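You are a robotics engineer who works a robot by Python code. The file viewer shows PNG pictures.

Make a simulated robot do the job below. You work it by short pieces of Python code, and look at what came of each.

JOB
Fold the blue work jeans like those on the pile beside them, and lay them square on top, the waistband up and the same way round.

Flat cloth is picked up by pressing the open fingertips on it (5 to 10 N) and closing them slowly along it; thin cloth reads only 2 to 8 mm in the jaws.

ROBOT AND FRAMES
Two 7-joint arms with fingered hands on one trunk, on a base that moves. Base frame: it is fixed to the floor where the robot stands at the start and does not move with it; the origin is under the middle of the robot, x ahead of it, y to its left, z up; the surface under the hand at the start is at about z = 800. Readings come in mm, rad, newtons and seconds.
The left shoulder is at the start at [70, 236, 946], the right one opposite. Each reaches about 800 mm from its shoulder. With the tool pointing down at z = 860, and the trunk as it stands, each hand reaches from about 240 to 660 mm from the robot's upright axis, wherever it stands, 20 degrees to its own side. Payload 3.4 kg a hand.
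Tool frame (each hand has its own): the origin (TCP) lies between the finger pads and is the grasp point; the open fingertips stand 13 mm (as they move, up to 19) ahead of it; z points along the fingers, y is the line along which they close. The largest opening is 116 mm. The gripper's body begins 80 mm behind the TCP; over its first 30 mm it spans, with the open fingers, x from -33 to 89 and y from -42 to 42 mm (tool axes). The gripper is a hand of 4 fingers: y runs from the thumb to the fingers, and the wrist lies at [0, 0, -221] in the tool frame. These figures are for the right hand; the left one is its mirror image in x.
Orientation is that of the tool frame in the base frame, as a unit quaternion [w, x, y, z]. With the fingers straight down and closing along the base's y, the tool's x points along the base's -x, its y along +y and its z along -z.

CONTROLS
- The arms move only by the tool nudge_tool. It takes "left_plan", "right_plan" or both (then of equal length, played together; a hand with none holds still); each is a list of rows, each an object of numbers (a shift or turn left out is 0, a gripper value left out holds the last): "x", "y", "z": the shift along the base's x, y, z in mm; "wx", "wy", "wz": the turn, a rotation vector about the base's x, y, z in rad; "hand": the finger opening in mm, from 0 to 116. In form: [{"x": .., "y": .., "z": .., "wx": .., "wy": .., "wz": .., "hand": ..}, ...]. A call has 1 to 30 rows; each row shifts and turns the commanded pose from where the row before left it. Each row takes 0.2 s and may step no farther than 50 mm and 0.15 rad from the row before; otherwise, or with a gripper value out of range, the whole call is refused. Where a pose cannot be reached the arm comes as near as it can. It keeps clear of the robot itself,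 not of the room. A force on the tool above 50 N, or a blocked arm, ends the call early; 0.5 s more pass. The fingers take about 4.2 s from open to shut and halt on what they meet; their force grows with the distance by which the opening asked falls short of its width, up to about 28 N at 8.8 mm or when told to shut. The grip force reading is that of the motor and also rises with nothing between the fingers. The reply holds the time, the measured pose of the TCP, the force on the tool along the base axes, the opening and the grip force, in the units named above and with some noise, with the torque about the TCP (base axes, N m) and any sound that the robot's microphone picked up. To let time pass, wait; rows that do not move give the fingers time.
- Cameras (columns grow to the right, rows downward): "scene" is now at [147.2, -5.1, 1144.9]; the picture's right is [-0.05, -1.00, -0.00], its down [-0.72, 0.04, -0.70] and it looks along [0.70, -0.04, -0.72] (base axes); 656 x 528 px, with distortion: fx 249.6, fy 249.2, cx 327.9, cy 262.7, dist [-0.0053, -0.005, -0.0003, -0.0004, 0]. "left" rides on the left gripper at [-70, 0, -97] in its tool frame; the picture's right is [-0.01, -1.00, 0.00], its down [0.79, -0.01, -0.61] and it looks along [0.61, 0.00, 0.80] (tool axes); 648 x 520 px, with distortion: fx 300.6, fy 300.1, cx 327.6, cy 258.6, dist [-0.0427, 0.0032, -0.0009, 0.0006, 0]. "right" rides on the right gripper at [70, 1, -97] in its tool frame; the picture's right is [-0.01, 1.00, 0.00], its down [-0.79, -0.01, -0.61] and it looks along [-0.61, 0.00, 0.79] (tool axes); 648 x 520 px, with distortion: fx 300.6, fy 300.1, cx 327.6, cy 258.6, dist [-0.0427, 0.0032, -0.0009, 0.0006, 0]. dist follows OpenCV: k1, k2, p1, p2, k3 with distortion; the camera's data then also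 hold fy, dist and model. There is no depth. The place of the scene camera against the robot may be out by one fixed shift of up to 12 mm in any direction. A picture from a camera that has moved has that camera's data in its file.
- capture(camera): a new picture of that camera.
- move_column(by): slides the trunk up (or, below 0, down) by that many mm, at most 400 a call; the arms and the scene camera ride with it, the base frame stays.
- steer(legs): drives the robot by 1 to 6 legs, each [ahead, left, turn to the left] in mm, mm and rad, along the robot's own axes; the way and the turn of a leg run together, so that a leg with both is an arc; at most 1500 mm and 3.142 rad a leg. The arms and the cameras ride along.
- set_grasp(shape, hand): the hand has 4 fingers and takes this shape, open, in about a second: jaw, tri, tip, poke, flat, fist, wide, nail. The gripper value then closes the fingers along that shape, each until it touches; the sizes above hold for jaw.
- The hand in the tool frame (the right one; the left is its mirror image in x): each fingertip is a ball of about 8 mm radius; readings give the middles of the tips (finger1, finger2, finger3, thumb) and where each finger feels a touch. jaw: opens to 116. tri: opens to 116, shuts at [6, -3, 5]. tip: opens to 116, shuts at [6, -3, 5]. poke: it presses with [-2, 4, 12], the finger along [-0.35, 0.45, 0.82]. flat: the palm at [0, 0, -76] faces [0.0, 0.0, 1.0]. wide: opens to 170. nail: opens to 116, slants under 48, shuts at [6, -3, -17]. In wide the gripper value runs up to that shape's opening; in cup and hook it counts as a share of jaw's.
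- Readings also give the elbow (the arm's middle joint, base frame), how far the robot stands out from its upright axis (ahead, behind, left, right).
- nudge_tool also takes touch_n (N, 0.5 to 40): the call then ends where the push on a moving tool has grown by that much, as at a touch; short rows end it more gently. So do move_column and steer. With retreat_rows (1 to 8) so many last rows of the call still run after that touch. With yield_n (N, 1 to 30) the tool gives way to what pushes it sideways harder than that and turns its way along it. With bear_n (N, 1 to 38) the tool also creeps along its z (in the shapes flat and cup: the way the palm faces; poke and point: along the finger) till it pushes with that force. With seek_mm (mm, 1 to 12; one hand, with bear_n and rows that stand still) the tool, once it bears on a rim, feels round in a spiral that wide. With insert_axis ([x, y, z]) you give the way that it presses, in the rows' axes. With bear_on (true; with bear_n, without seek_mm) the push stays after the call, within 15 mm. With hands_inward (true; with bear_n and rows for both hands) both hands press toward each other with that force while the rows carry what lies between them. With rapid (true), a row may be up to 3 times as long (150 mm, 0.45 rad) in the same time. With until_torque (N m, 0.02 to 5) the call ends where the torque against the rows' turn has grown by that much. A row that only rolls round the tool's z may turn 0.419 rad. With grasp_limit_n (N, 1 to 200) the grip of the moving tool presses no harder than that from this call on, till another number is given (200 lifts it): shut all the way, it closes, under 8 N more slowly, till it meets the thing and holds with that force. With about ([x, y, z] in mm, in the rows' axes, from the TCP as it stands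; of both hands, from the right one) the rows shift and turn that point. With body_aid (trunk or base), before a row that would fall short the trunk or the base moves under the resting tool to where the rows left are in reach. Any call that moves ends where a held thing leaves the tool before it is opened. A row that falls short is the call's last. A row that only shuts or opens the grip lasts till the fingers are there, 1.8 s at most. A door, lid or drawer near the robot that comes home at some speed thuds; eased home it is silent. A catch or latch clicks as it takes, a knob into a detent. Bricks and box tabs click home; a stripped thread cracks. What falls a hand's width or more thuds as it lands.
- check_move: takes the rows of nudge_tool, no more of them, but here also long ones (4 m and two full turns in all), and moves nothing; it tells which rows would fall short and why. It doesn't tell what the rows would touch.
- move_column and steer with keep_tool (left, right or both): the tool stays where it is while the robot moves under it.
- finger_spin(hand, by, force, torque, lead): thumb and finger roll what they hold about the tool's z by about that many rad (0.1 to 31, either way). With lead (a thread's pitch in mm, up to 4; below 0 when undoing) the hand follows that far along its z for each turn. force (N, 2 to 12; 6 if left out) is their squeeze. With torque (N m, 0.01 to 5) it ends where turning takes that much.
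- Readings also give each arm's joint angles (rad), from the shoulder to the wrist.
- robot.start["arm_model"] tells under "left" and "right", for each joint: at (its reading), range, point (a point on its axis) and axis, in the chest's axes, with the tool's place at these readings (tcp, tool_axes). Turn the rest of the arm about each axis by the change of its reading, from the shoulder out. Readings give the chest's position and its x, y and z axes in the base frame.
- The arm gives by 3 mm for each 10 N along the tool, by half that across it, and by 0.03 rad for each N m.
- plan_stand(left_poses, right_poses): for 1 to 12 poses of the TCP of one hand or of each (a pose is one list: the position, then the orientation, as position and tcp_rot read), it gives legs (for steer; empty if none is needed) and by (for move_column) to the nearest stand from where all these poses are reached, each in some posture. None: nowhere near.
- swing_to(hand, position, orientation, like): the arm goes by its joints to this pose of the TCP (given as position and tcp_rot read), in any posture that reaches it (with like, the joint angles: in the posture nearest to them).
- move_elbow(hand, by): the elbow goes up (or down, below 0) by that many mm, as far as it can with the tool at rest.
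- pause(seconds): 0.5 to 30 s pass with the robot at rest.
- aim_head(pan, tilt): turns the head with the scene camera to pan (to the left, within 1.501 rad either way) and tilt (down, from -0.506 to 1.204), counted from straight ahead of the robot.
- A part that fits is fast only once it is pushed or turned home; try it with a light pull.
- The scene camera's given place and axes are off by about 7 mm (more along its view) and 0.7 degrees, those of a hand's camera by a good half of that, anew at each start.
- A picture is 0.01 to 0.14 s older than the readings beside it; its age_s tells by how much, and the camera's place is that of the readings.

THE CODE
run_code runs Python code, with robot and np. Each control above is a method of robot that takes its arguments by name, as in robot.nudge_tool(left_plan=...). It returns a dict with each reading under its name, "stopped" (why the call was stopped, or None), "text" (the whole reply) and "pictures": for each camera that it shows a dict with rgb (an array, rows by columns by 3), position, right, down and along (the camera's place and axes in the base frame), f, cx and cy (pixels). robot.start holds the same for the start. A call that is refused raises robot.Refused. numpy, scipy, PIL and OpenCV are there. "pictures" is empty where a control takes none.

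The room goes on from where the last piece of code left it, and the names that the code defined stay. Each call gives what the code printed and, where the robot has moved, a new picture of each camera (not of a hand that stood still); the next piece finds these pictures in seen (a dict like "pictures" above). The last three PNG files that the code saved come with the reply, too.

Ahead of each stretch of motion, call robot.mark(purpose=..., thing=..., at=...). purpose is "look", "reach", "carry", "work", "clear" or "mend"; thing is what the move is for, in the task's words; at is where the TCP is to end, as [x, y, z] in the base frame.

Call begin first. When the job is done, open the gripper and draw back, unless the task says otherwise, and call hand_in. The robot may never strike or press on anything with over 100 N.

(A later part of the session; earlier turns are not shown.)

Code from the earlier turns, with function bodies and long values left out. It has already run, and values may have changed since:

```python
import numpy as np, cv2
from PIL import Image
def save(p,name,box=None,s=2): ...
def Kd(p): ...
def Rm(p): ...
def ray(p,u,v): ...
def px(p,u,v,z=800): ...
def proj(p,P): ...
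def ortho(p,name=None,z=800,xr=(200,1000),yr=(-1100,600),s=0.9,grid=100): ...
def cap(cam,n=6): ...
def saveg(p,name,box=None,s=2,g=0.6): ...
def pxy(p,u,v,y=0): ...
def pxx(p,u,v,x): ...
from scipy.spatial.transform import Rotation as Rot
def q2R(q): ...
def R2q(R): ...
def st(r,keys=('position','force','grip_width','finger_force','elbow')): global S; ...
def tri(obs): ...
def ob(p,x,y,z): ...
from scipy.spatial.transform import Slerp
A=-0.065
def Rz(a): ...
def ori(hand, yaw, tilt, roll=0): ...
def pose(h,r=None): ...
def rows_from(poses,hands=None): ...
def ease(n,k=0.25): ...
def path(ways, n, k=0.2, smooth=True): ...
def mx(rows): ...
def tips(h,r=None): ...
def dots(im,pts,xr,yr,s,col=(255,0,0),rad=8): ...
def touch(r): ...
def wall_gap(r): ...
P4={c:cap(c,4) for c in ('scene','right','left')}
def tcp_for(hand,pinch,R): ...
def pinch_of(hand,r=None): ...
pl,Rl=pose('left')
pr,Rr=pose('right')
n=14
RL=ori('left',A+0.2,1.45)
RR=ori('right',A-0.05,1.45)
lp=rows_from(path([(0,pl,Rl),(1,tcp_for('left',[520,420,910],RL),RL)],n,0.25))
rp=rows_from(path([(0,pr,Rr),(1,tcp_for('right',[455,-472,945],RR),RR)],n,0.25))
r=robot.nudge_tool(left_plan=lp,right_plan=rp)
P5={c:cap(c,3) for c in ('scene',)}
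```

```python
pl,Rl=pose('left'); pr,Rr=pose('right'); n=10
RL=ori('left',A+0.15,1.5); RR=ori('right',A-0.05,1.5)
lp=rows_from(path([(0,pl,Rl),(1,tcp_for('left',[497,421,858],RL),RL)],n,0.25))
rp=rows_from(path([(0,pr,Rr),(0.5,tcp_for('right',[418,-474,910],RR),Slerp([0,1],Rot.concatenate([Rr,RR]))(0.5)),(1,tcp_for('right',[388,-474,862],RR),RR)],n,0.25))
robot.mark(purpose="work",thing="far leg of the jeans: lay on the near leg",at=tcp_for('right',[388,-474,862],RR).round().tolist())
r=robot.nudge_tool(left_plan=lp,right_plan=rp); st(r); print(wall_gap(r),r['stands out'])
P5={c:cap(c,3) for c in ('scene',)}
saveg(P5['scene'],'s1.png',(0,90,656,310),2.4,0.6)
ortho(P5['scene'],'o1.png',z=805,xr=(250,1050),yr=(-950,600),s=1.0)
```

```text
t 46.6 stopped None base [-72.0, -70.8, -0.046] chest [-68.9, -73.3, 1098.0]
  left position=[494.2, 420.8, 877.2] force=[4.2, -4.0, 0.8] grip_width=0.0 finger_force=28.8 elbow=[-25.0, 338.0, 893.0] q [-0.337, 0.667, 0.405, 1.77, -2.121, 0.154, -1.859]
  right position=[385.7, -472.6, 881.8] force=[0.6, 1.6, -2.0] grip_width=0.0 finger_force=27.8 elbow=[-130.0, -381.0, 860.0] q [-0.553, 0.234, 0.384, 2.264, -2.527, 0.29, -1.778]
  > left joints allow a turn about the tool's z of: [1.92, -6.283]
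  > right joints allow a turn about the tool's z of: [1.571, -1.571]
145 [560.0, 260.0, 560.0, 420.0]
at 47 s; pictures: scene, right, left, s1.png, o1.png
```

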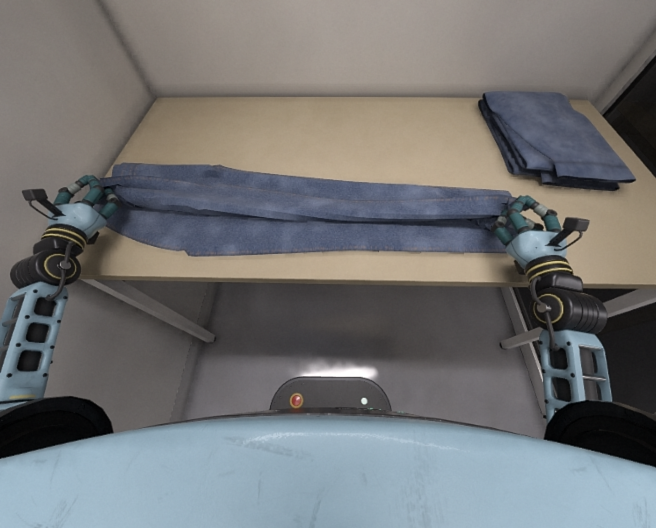

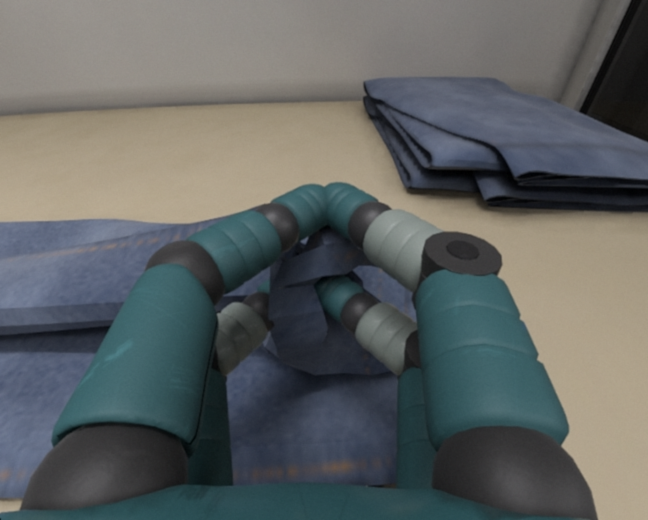

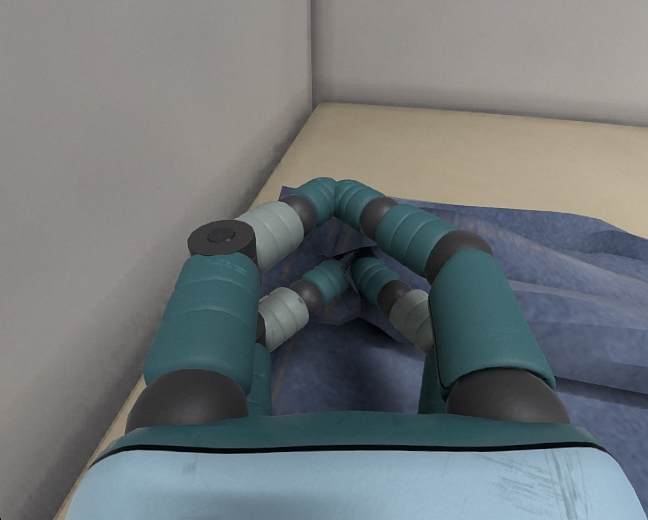

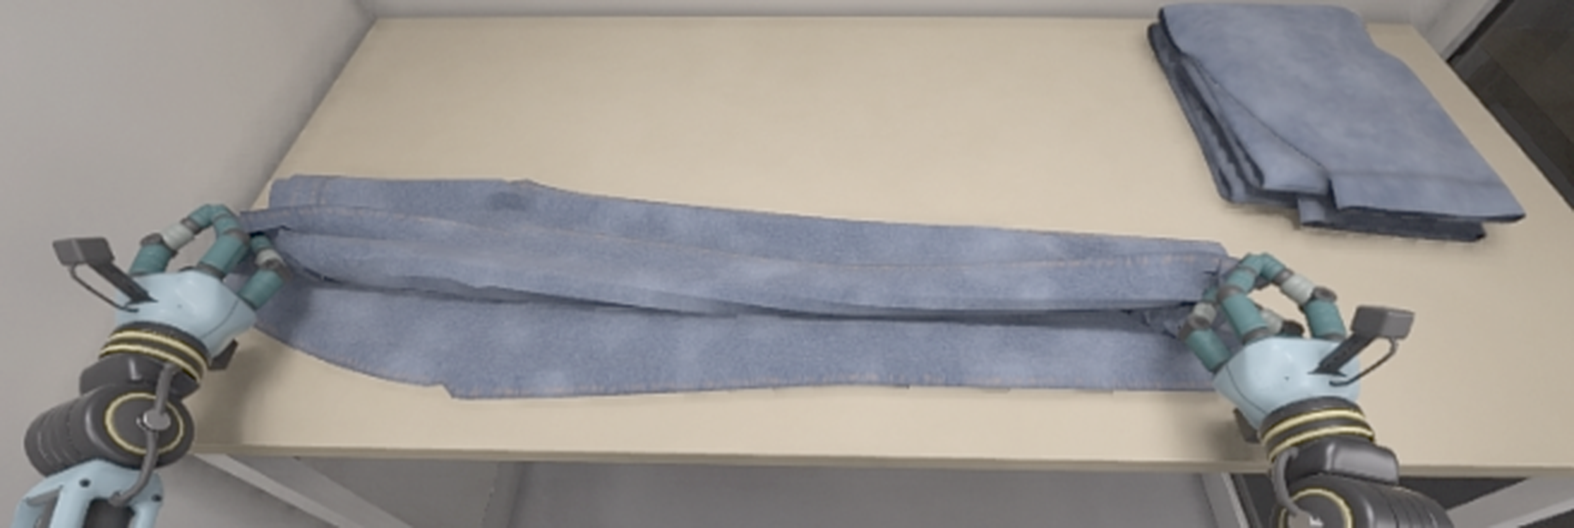

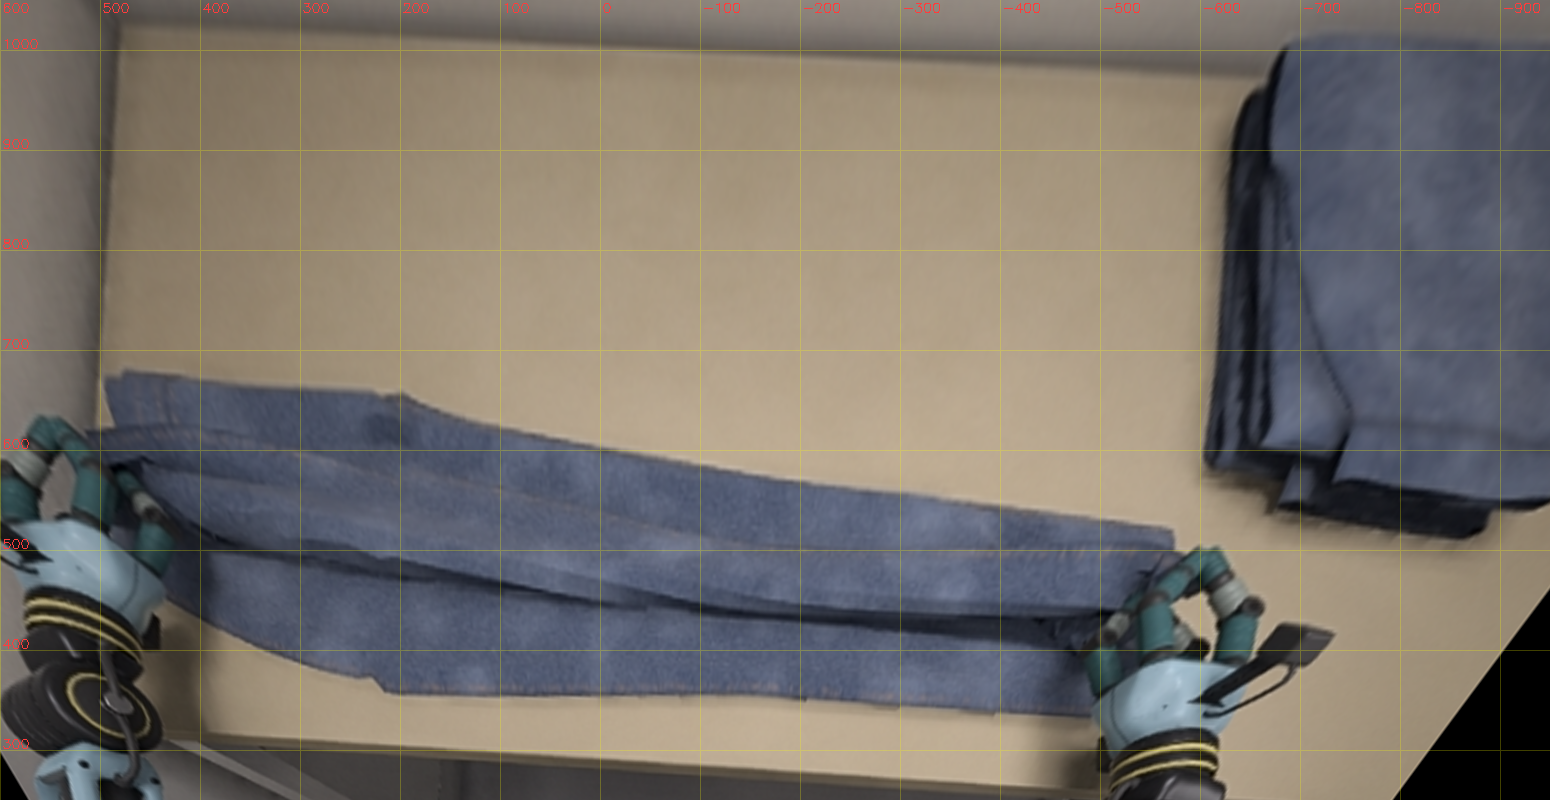

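```python
robot.mark(purpose="work",thing="far leg of the jeans: lay on the near leg",at=[375,-473,869])
r=robot.nudge_tool(left_plan=[dict(x=-2,z=-4)]*3,right_plan=[dict(x=-4,z=-4)]*3); st(r)
robot.mark(purpose="clear",thing="far leg of the jeans",at=[300,-468,885])
op=[{'hand':h} for h in (6,12,18,24,30)]+[dict(x=-6,hand=36),dict(x=-10,hand=42),dict(x=-14,z=2,hand=48),dict(x=-16,z=4,hand=54),dict(x=-16,z=5,hand=60),dict(x=-12,z=5,hand=65),dict(x=-6,z=4,hand=70)]
r=robot.nudge_tool(left_plan=op,right_plan=op); st(r); print(wall_gap(r),r['stands out'])
P5={c:cap(c,3) for c in ('scene',)}
saveg(P5['scene'],'s1.png',(0,90,656,310),2.4,0.6)
ortho(P5['scene'],'o1.png',z=808,xr=(250,1050),yr=(-950,600),s=1.0)
```

```text
t 48.0 stopped None base [-72.0, -70.8, -0.046] chest [-68.9, -73.2, 1098.0]
  left position=[488.4, 421.2, 865.3] force=[5.0, -3.2, 1.0] grip_width=0.0 finger_force=28.3 elbow=[-31.0, 344.0, 899.0] q [-0.377, 0.693, 0.382, 1.756, -2.089, 0.091, -1.864]
  right position=[373.3, -472.5, 869.9] force=[1.0, 0.9, -2.0] grip_width=0.0 finger_force=28.0 elbow=[-145.0, -385.0, 869.0] q [-0.62, 0.25, 0.379, 2.258, -2.501, 0.218, -1.787]
  > left joints allow a turn about the tool's z of: [1.92, -6.283]
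  > right joints allow a turn about the tool's z of: [1.745, -1.571]
t 53.3 stopped None base [-72.0, -70.8, -0.046] chest [-69.9, -73.4, 1098.0]
  left position=[408.9, 420.6, 885.0] force=[4.9, -2.0, 1.1] grip_width=68.9 finger_force=0.0 elbow=[-109.0, 348.0, 938.0] q [-0.789, 0.672, 0.616, 2.012, -2.011, 0.014, -1.824]
  right position=[294.0, -474.1, 889.5] force=[1.0, -0.1, -1.6] grip_width=70.8 finger_force=0.1 elbow=[-223.0, -395.0, 944.0] q [-1.03, 0.29, 0.513, 2.452, -2.381, 0.023, -1.745]
  > left joints allow a turn about the tool's z of: [1.92, -6.283]
  > right joints allow a turn about the tool's z of: [4.189, -1.745]
141 [480.0, 260.0, 580.0, 450.0]
at 53 s; pictures: scene, right, left, s1.png, o1.png
```

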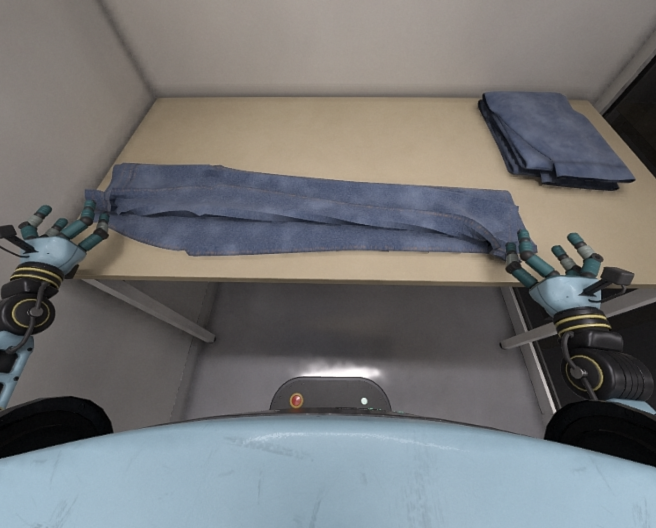

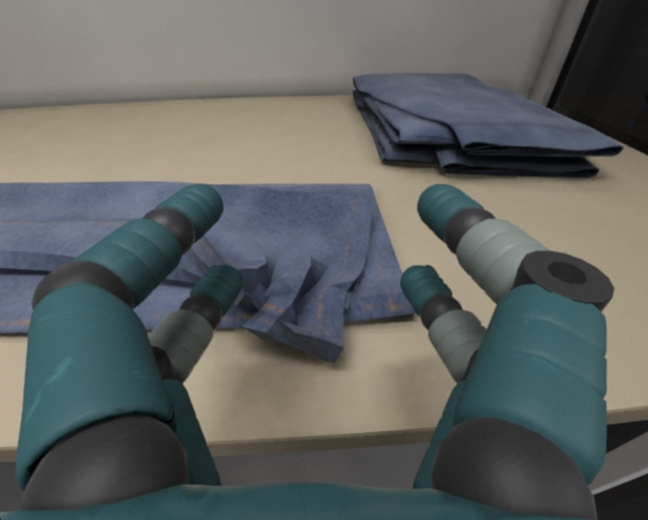

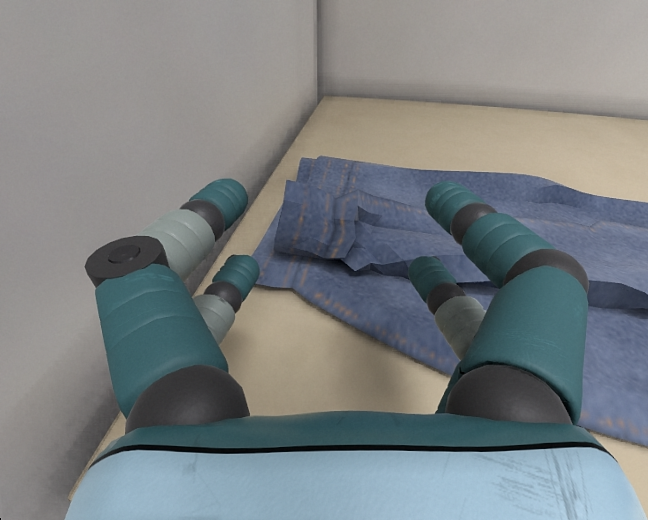

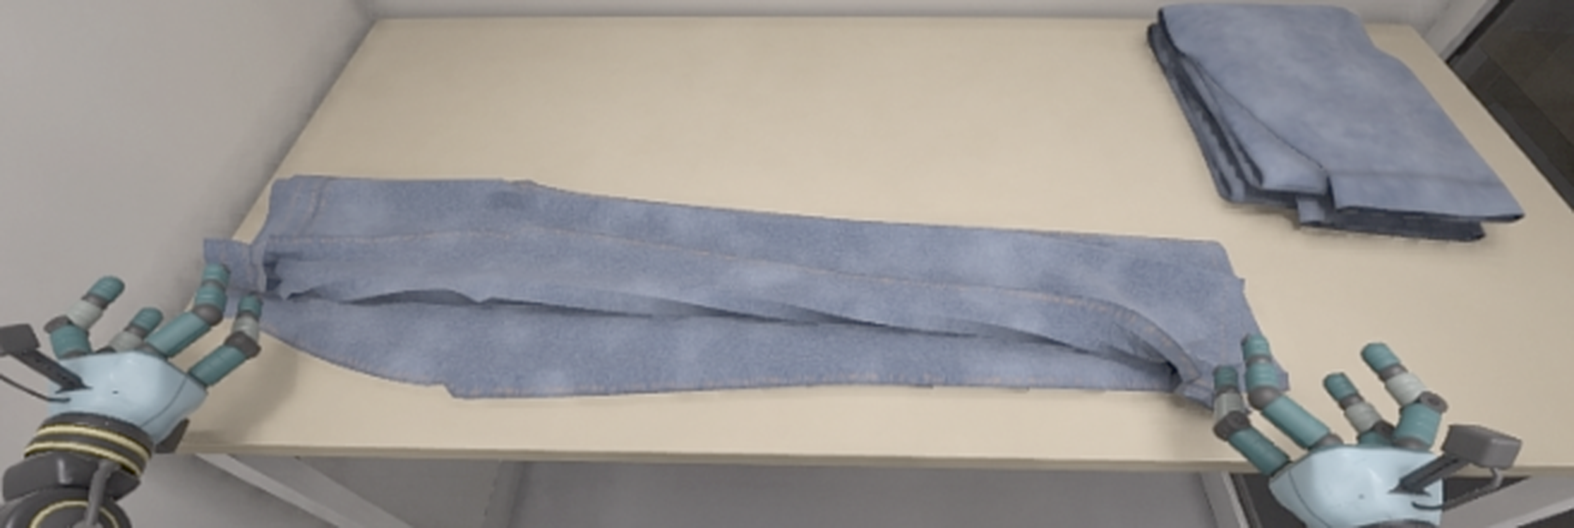

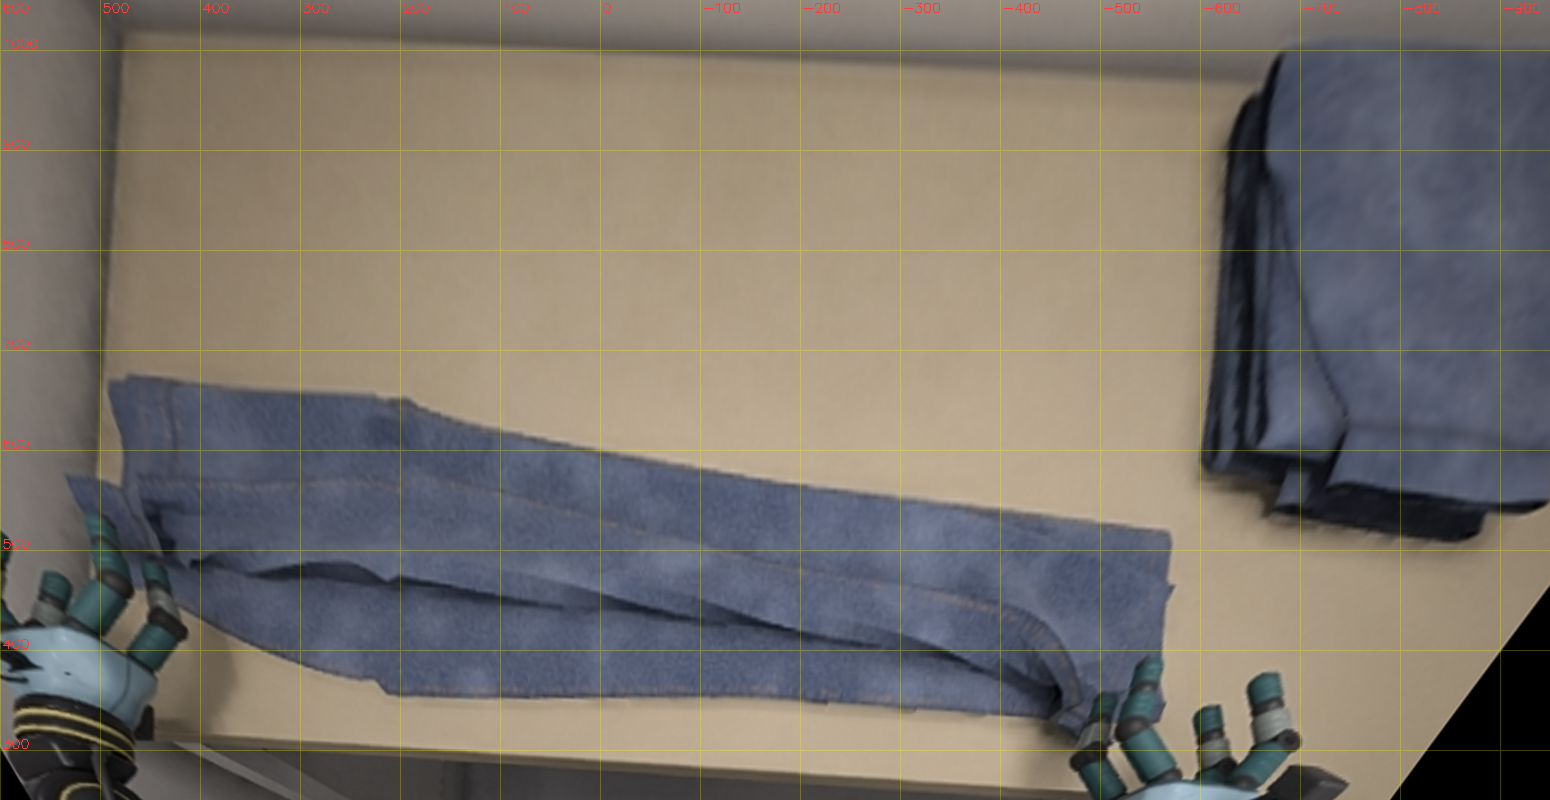

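```python
P6={c:cap(c,4) for c in ('scene','right','left')}
saveg(P6['left'],'l0.png',(230,130,648,460),3.4,0.7)
saveg(P6['right'],'r0.png',(0,150,450,400),3.3,0.7)
saveg(P6['scene'],'s1.png',(70,145,330,270),6,0.7)
```

```text
at 53 s; pictures: l0.png, r0.png, s1.png
```

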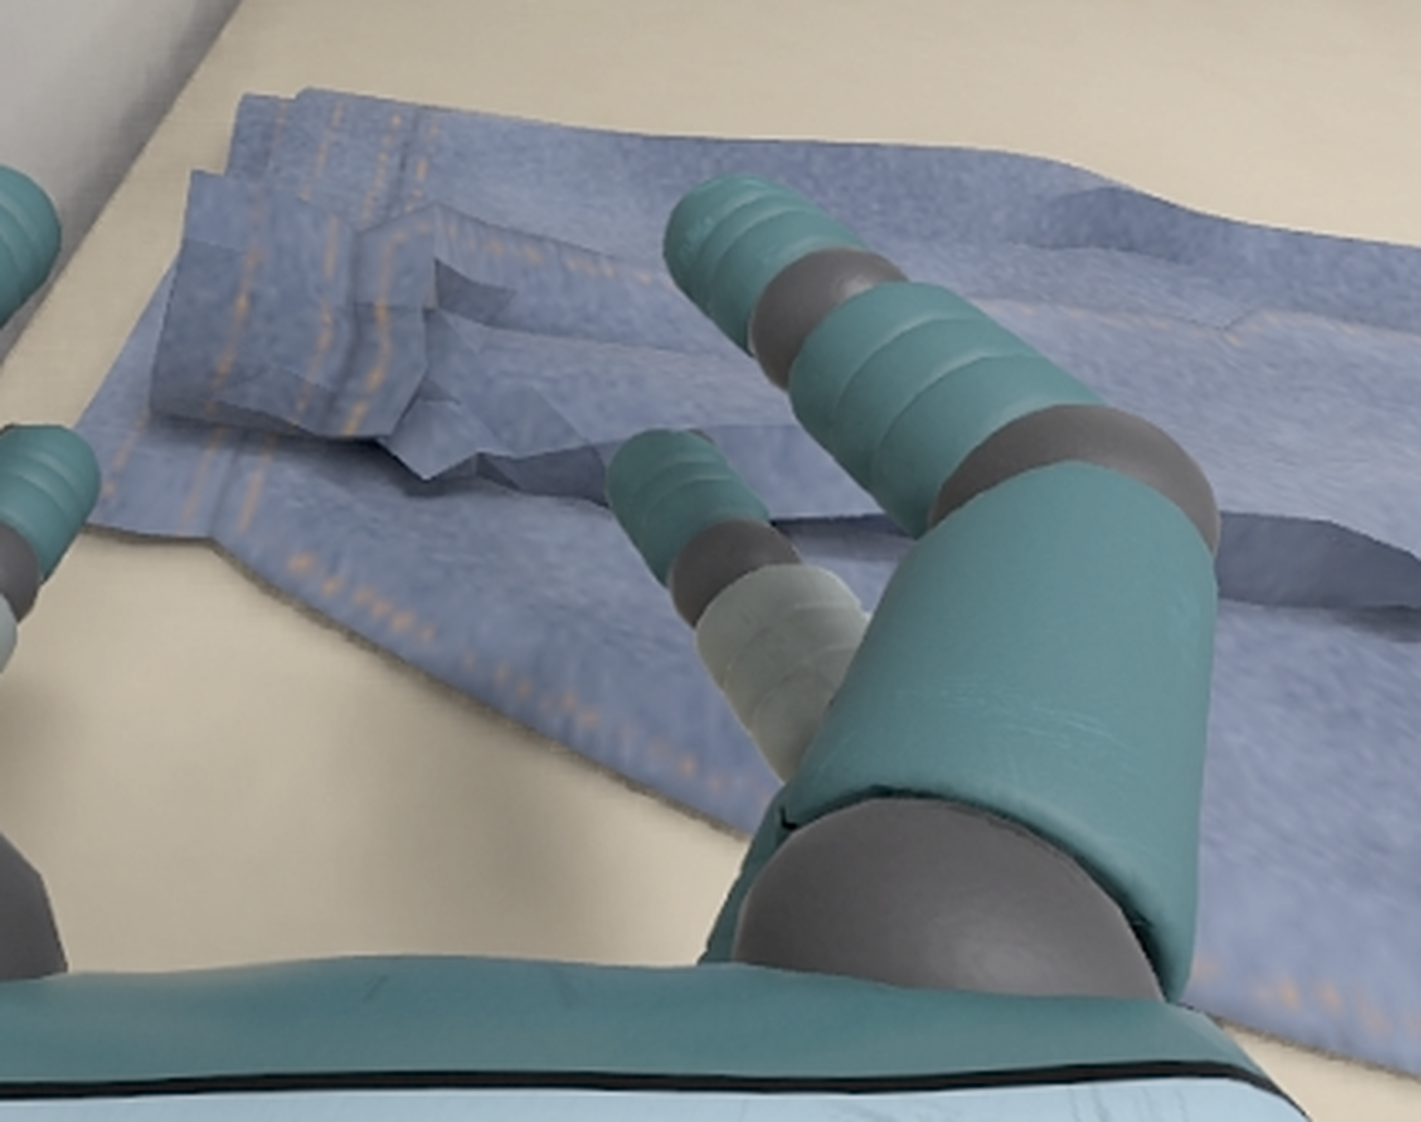

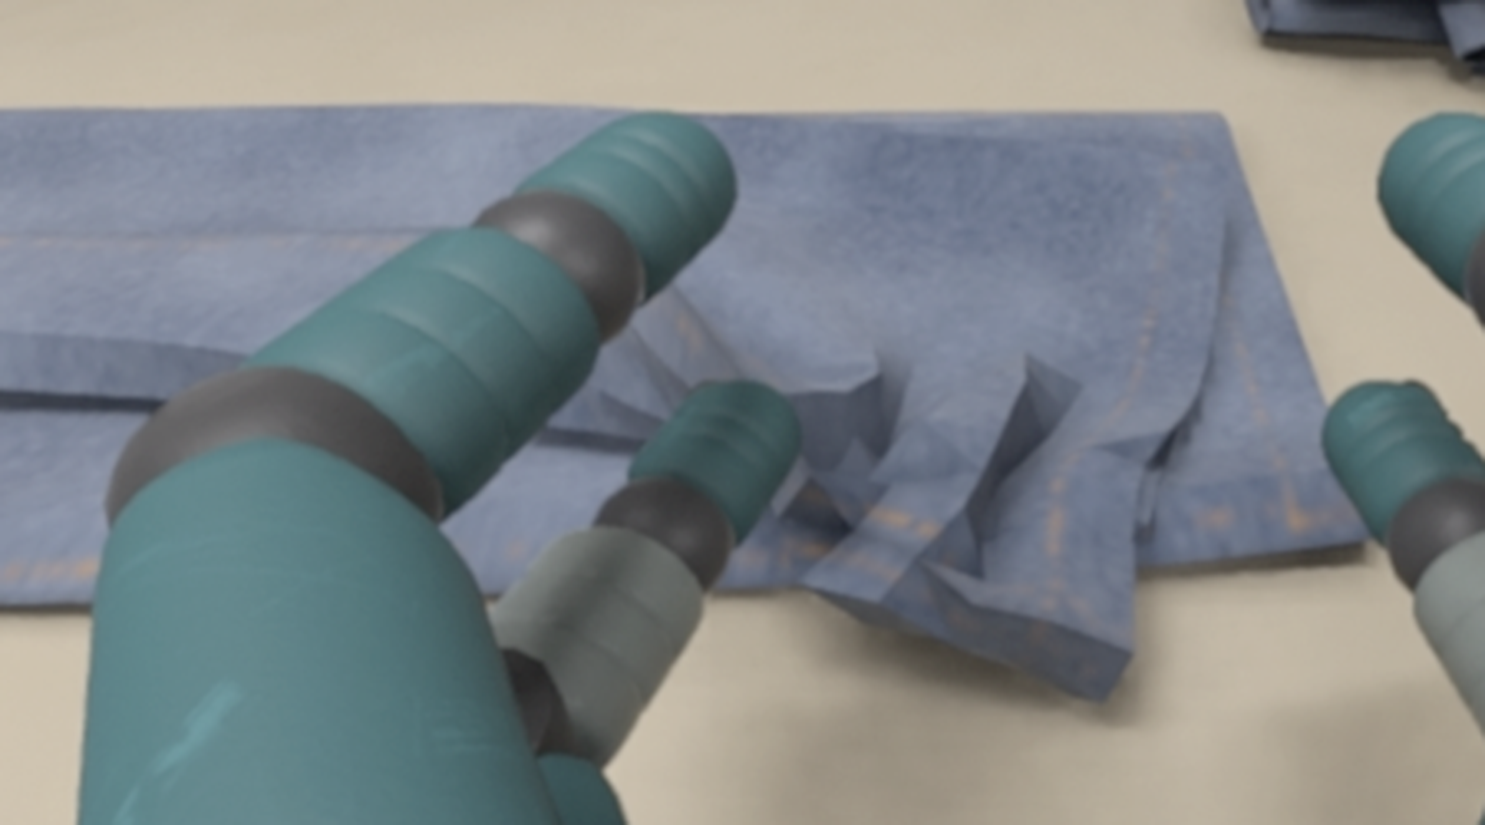

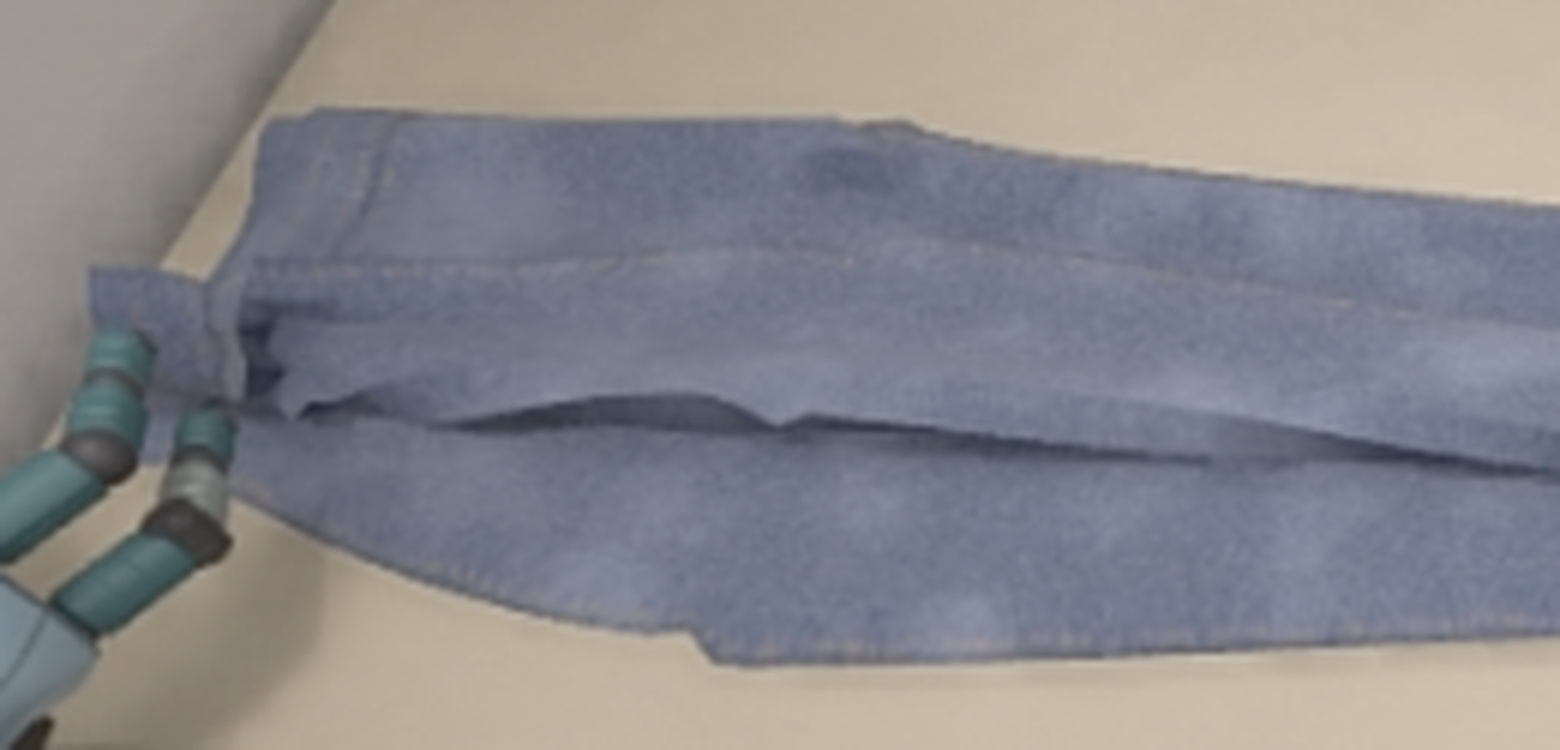

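```python
pl,Rl=pose('left'); pr,Rr=pose('right'); n=14
RL=ori('left',-0.03,0.6); RR=ori('right',-0.25,0.6)
gl=tcp_for('left',[548,318,865],RL); gr=tcp_for('right',[502,-36,865],RR)
def mid(R0,R1,t=0.5): return Slerp([0,1],Rot.concatenate([R0,R1]))(t)
lp=rows_from(path([(0,pl,Rl),(0.5,np.array([470,360,925.]),mid(Rl,RL)),(1,gl,RL)],n,0.25),[116]*n)
rp=rows_from(path([(0,pr,Rr),(0.5,np.array([420,-260,925.]),mid(Rr,RR)),(1,gr,RR)],n,0.25),[116]*n)
print(mx(lp),mx(rp))
c=robot.check_move(left_plan=lp+[dict(z=-48),dict(x=-200)],right_plan=rp+[dict(z=-48),dict(x=-180,y=25)])['text']; print(c)
if c.startswith('every'):
    robot.mark(purpose="mend",thing="turned-back strip of the upper leg",at=gl.round().tolist())
    r=robot.nudge_tool(left_plan=lp,right_plan=rp); st(r); print(wall_gap(r),r['stands out'])
    P7={c:cap(c,3) for c in ('scene','right','left')}
    xr=(300,700)
    a=ortho(P7['left'],z=814,xr=xr,yr=(120,520),s=1.9,grid=50); dots(a,tips('left'),xr,(120,520),1.9)
    b=ortho(P7['right'],z=814,xr=xr,yr=(-240,160),s=1.9,grid=50); dots(b,tips('right'),xr,(-240,160),1.9)
    Image.fromarray(np.hstack([a,b])).save('o0.png'); print(tips('left').round(),tips('right').round())
```

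```text
(np.float64(23.0), np.float64(0.086)) (np.float64(48.1), np.float64(0.086))
right hand would fall short: row 2, 3, 4, 5, 6, 7, 8, 9, 10, 11, 12, 13, 14, 15, 16 (row 2: joint 4 at its end (1 is at the shoulder); short by 6.0 mm and 0.017 rad; the last pose is in reach with the trunk moved by -50.0 mm; with body_aid the robot looks for a place from which the rows are in reach)
left fingertips at the last pose, as now bent (base frame): [[381.0, 360.0, 838.0], [350.0, 361.0, 816.0], [347.0, 275.0, 816.0], [378.0, 274.0, 839.0]]
right fingertips at the last pose, as now bent (base frame): [[342.0, -60.0, 838.0], [312.0, -52.0, 816.0], [333.0, 30.0, 816.0], [363.0, 23.0, 838.0]]
at 53 s; pictures: scene
```

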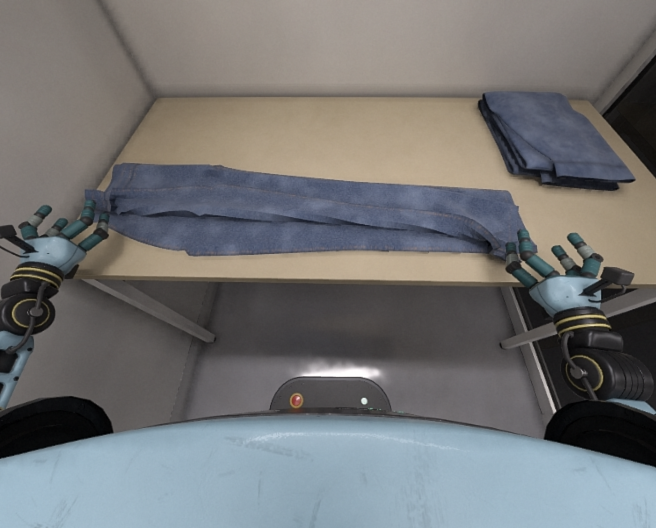

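```python
n=17
for yawR in (-0.25,0.0):
    RR=ori('right',yawR,0.6); gr=tcp_for('right',[502,-36,865],RR)
    lp=rows_from(path([(0,pl,Rl),(0.5,np.array([470,360,925.]),mid(Rl,RL)),(1,gl,RL)],n,0.2),[116]*n)
    rp=rows_from(path([(0,pr,Rr),(0.25,np.array([410,-430,905.]),mid(Rr,RR,0.25)),(0.55,np.array([490,-280,915.]),mid(Rr,RR,0.55)),(1,gr,RR)],n,0.2),[116]*n)
    print(mx(lp),mx(rp))
    c=robot.check_move(left_plan=lp+[dict(z=-48)]+[dict(x=-50)]*4,right_plan=rp+[dict(z=-48)]+[dict(x=-45,y=6)]*4)['text']; print(yawR,c)
```

```text
(np.float64(18.4), np.float64(0.066)) (np.float64(46.2), np.float64(0.067))
-0.25 right hand would fall short: row 6, 7, 8, 9, 10, 11, 12, 13, 14, 15, 16, 17, 20, 21, 22 (row 6: the arm would meet the robot's body; short by 27.0 mm and 0.052 rad; the last pose is in reach with the trunk moved by -50.0 mm; with body_aid the robot looks for a place from which the rows are in reach)
left fingertips at the last pose, as now bent (base frame): [[381.0, 360.0, 838.0], [350.0, 361.0, 816.0], [347.0, 275.0, 816.0], [378.0, 274.0, 839.0]]
right fingertips at the last pose, as now bent (base frame): [[343.0, -61.0, 837.0], [313.0, -53.0, 816.0], [333.0, 29.0, 816.0], [364.0, 22.0, 838.0]]
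(np.float64(18.4), np.float64(0.066)) (np.float64(46.1), np.float64(0.066))
0.0 right hand would fall short: row 6, 7, 8, 9, 10, 11, 12, 13, 14, 15, 16, 17, 20, 21, 22 (row 6: the arm would meet the robot's body; short by 6.0 mm and 0.017 rad; another posture of the arm reaches the last pose; with body_aid the robot looks for a place from which the rows are in reach)
left fingertips at the last pose, as now bent (base frame): [[381.0, 360.0, 838.0], [350.0, 361.0, 816.0], [347.0, 275.0, 816.0], [378.0, 274.0, 839.0]]
right fingertips at the last pose, as now bent (base frame): [[354.0, -55.0, 837.0], [323.0, -54.0, 816.0], [323.0, 30.0, 816.0], [354.0, 31.0, 838.0]]
at 53 s; pictures: scene
```

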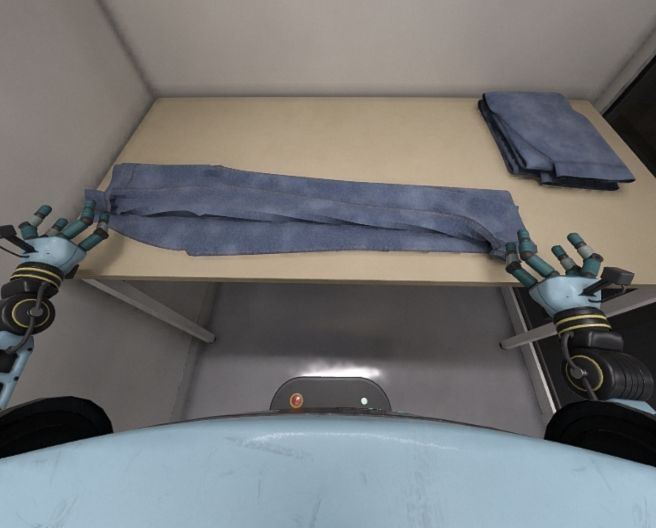

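```python
from scipy.optimize import least_squares
AM=robot.start['arm_model']
def chest(r=None):
    r=r or S; return np.array(r['chest position'],float),np.array(r['chest axes'],float).T
def fk(h,q,ch=None):
    m=AM[h]; c,C=ch or chest(); R=np.eye(3); t=np.zeros(3); pts=[]
    for i in range(7):
        p=np.array(m['point'][i]); a=np.array(m['axis'][i]); a=a/np.linalg.norm(a)
        pts.append(c+C@(R@p+t))
        Ri=Rot.from_rotvec(a*(q[i]-m['at'][i])).as_matrix()
        t=R@(p-Ri@p)+t; R=R@Ri
    return c+C@(R@np.array(m['tcp'])+t),Rot.from_matrix(C@R@np.array(m['tool_axes']).T),np.array(pts)
for h in ('left','right'):
    p,R,pts=fk(h,S[h+'_joint angles']); print(p.round(),S[h+'_position'],(R*pose(h)[1].inv()).magnitude(),pts[3].round(),S[h+'_elbow'])
def ik(h,p,R,q0,ch=None,w=3.0,elbow=None,we=0.02):
    lo,hi=np.array(AM[h]['range']).T; q0=np.array(q0,float)
    def f(q):
        a,b,pts=fk(h,q,ch); e=[a-p,300*(b*R.inv()).as_rotvec(),w*(q-q0)]
        if elbow is not None: e.append(we*(pts[3]-elbow))
        return np.concatenate(e)
    s=least_squares(f,np.clip(q0,lo+0.021,hi-0.021),bounds=(lo+0.02,hi-0.02))
    a,b,pts=fk(h,s.x,ch); return s.x,round(float(np.linalg.norm(a-p)),1),round(float((b*R.inv()).magnitude()),3),pts
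n=17
for yR,yawR,tl in ((-125,-0.1,0.6),(-125,0.1,0.6),(-125,-0.1,0.35),(-60,0.1,0.35)):
    RR=ori('right',yawR,tl); gr=tcp_for('right',[485,yR,865],RR)
    rp=rows_from(path([(0,pr,Rr),(0.35,np.array([420,-460,925.]),mid(Rr,RR,0.55)),(0.65,np.array([480,-330,915.]),mid(Rr,RR,0.9)),(1,gr,RR)],n,0.2),[116]*n)
    c=robot.check_move(right_plan=rp+[dict(z=-48)]+[dict(x=-42,y=6)]*4)['text']; print(yR,yawR,tl,mx(rp),c.split('\n')[0])
```

```text
[408. 421. 886.] [408.9, 420.6, 885.0] 0.003023625287609765 [-111.  348.  938.] [-109.0, 348.0, 938.0]
[ 292. -474.  891.] [294.0, -474.1, 889.5] 0.0025037693608530275 [-225. -394.  944.] [-223.0, -395.0, 944.0]
-125 -0.1 0.6 (np.float64(45.1), np.float64(0.104)) every row is in reach
-125 0.1 0.6 (np.float64(45.7), np.float64(0.106)) every row is in reach
-125 -0.1 0.35 (np.float64(45.3), np.float64(0.132)) every row is in reach
-60 0.1 0.35 (np.float64(61.8), np.float64(0.135)) every row is in reach
at 53 s; pictures: scene
```

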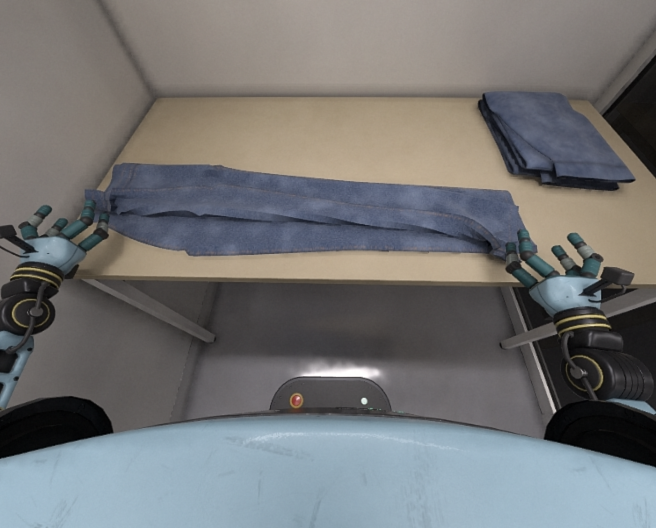

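```python
n=19; TL=0.45
RL=ori('left',-0.03,TL); RR=ori('right',-0.15,TL)
gl=tcp_for('left',[548,305,865],RL); gr=tcp_for('right',[490,-90,865],RR)
lp=rows_from(path([(0,pl,Rl),(0.35,np.array([460,370,930.]),mid(Rl,RL,0.4)),(0.65,np.array([520,325,920.]),mid(Rl,RL,0.85)),(1,gl,RL)],n,0.2),[116]*n)
rp=rows_from(path([(0,pr,Rr),(0.35,np.array([420,-460,925.]),mid(Rr,RR,0.55)),(0.65,np.array([480,-320,915.]),mid(Rr,RR,0.9)),(1,gr,RR)],n,0.2),[116]*n)
print(mx(lp),mx(rp))
c=robot.check_move(left_plan=lp+[dict(z=-48)]+[dict(x=-50)]*4,right_plan=rp+[dict(z=-48)]+[dict(x=-42,y=6)]*4)['text']; print(c)
if c.startswith('every'):
    robot.mark(purpose="mend",thing="turned-back strip of the upper leg",at=gl.round().tolist())
    r=robot.nudge_tool(left_plan=lp,right_plan=rp); st(r); print(wall_gap(r),r['stands out'])
    P7={c:cap(c,3) for c in ('scene','right','left')}
    xr=(300,700)
    a=ortho(P7['left'],z=814,xr=xr,yr=(120,520),s=1.9,grid=50); dots(a,tips('left'),xr,(120,520),1.9)
    b=ortho(P7['right'],z=814,xr=xr,yr=(-290,110),s=1.9,grid=50); dots(b,tips('right'),xr,(-290,110),1.9)
    Image.fromarray(np.hstack([a,b])).save('o0.png'); print(tips('left').round(),tips('right').round())
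```

```text
(np.float64(18.1), np.float64(0.104)) (np.float64(43.9), np.float64(0.108))
every row is in reach
left fingertips at the last pose, as now bent (base frame): [[384.0, 347.0, 833.0], [350.0, 348.0, 816.0], [347.0, 262.0, 816.0], [381.0, 261.0, 834.0]]
right fingertips at the last pose, as now bent (base frame): [[350.0, -114.0, 833.0], [316.0, -108.0, 816.0], [329.0, -24.0, 816.0], [363.0, -28.0, 833.0]]
t 58.1 stopped None base [-72.0, -70.8, -0.046] chest [-66.4, -72.6, 1097.4]
  left position=[563.4, 305.3, 876.7] force=[1.5, -0.4, 1.3] grip_width=115.5 finger_force=0.1 elbow=[177.0, 345.0, 982.0] q [0.805, 0.827, -0.419, 1.407, -2.26, 1.501, -1.408]
  right position=[505.6, -92.0, 876.3] force=[0.2, -0.4, -0.3] grip_width=115.4 finger_force=0.2 elbow=[251.0, -334.0, 1016.0] q [1.234, 0.131, -1.206, 1.398, -2.4, 1.653, -0.38]
  > left joints allow a turn about the tool's z of: [1.571, -4.712]
  > right joints allow a turn about the tool's z of: [3.665, -2.793]
125 [650.0, 260.0, 500.0, 310.0]
[[585. 370. 881.]
 [551. 372. 864.]
 [546. 240. 863.]
 [579. 239. 882.]] [[ 516. -160.  880.]
 [ 482. -155.  864.]
 [ 501.  -24.  863.]
 [ 534.  -29.  881.]]
at 58 s; pictures: scene, right, left, o0.png
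```

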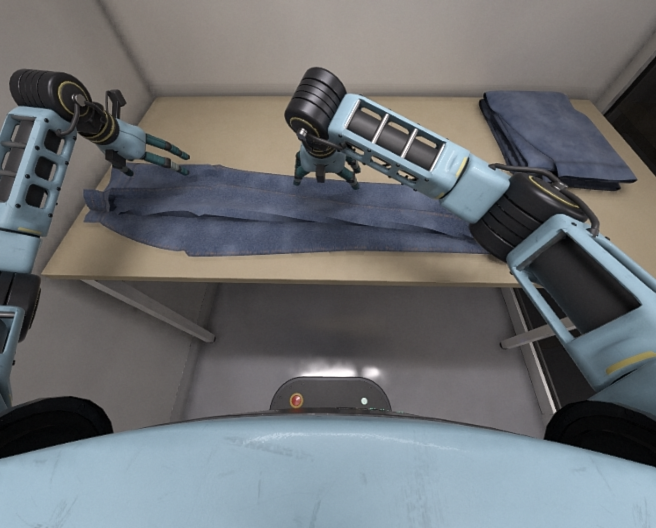

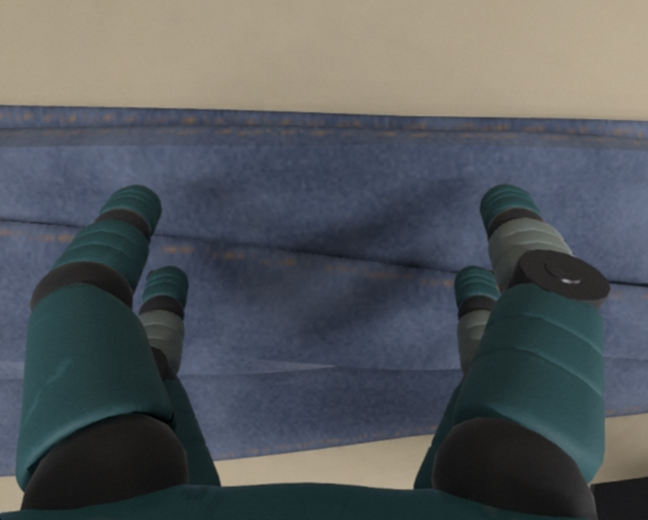

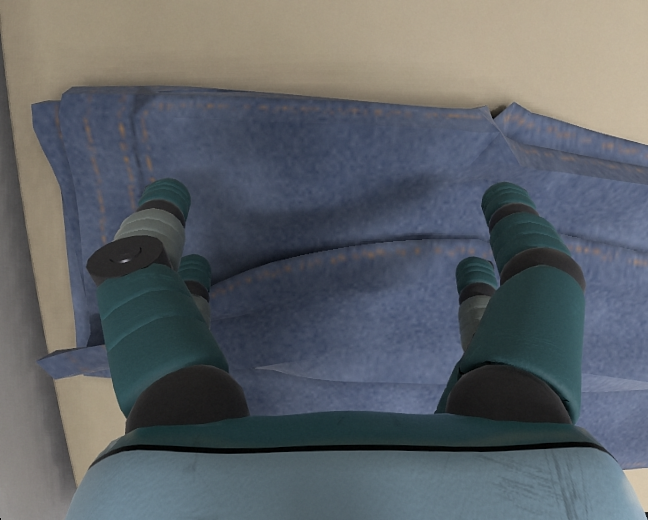

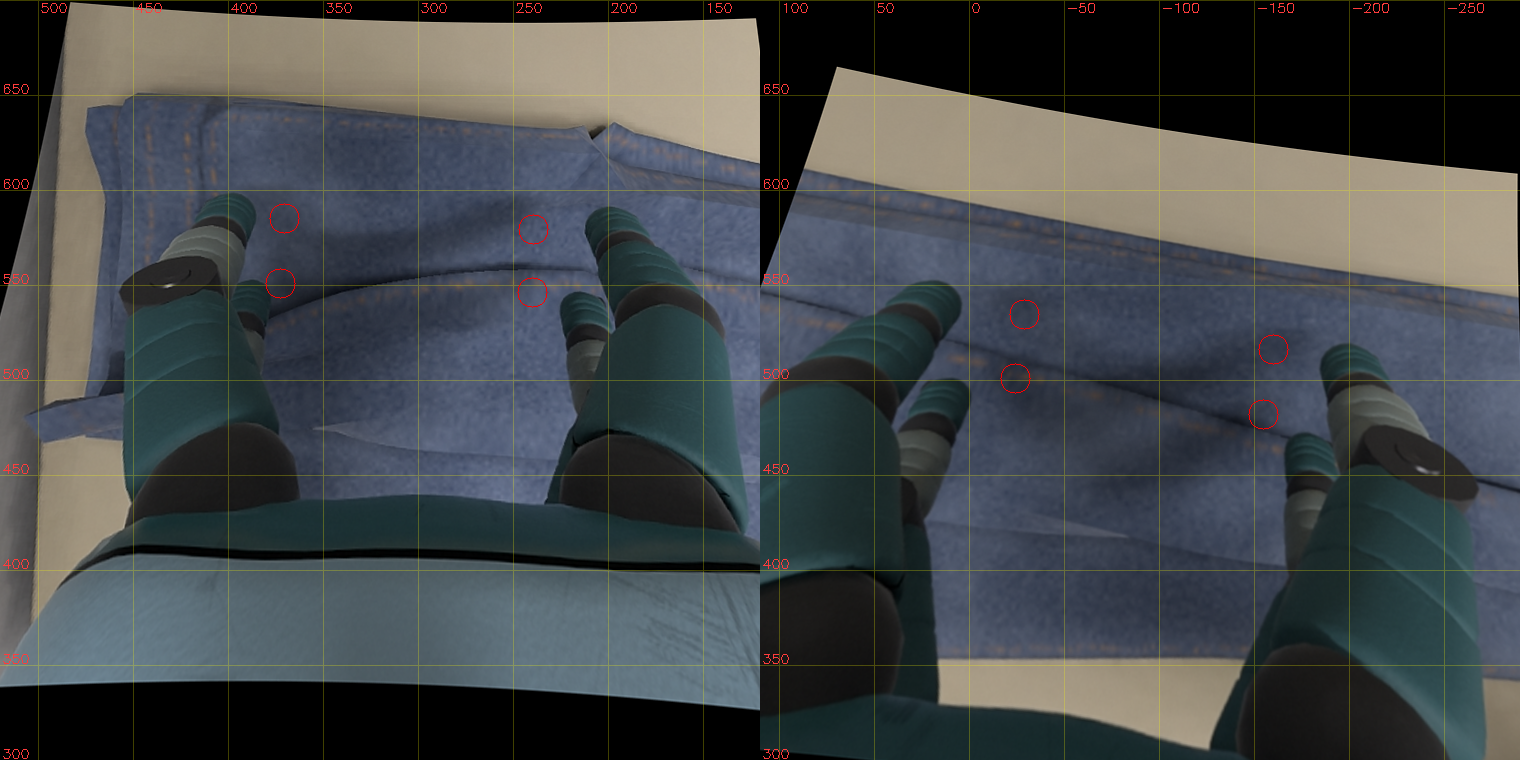

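```python
robot.mark(purpose="mend",thing="turned-back strip of the upper leg",at=[520,308,830])
dn=[dict(x=6,z=-6),dict(x=9,z=-12),dict(x=7,z=-13),dict(x=1,z=-10),dict(x=-2,z=-5.5)]
sw_l=[dict(x=-6),dict(x=-10,y=0.6)]+[dict(x=-12,y=0.8)]*4
sw_r=[dict(x=-6,y=1),dict(x=-10,y=1.7)]+[dict(x=-12,y=2)]*4
r=robot.nudge_tool(left_plan=dn+sw_l,right_plan=dn+sw_r); st(r); print(tips('left').round(),tips('right').round())
saveg(cap('scene',2),'s1.png',(60,120,560,280),3,0.7)
```

```text
t 60.8 stopped None base [-72.0, -70.8, -0.046] chest [-66.6, -72.5, 1097.4]
  left position=[520.3, 308.7, 830.7] force=[1.9, -0.2, 1.0] grip_width=115.5 finger_force=0.1 elbow=[129.0, 370.0, 967.1] q [0.538, 0.948, -0.347, 1.606, -2.213, 1.395, -1.33]
  right position=[462.2, -81.2, 830.1] force=[0.4, 0.4, -0.7] grip_width=115.4 finger_force=0.1 elbow=[240.0, -344.0, 989.0] q [1.138, 0.171, -1.292, 1.553, -2.457, 1.648, -0.244]
  > left joints allow a turn about the tool's z of: [1.745, -4.712]
  > right joints allow a turn about the tool's z of: [3.491, -2.967]
[[542. 374. 835.]
 [508. 376. 818.]
 [503. 243. 817.]
 [536. 243. 836.]] [[ 472. -149.  833.]
 [ 439. -144.  818.]
 [ 457.  -14.  817.]
 [ 491.  -18.  835.]]
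at 61 s; pictures: scene, right, left, s1.png
```

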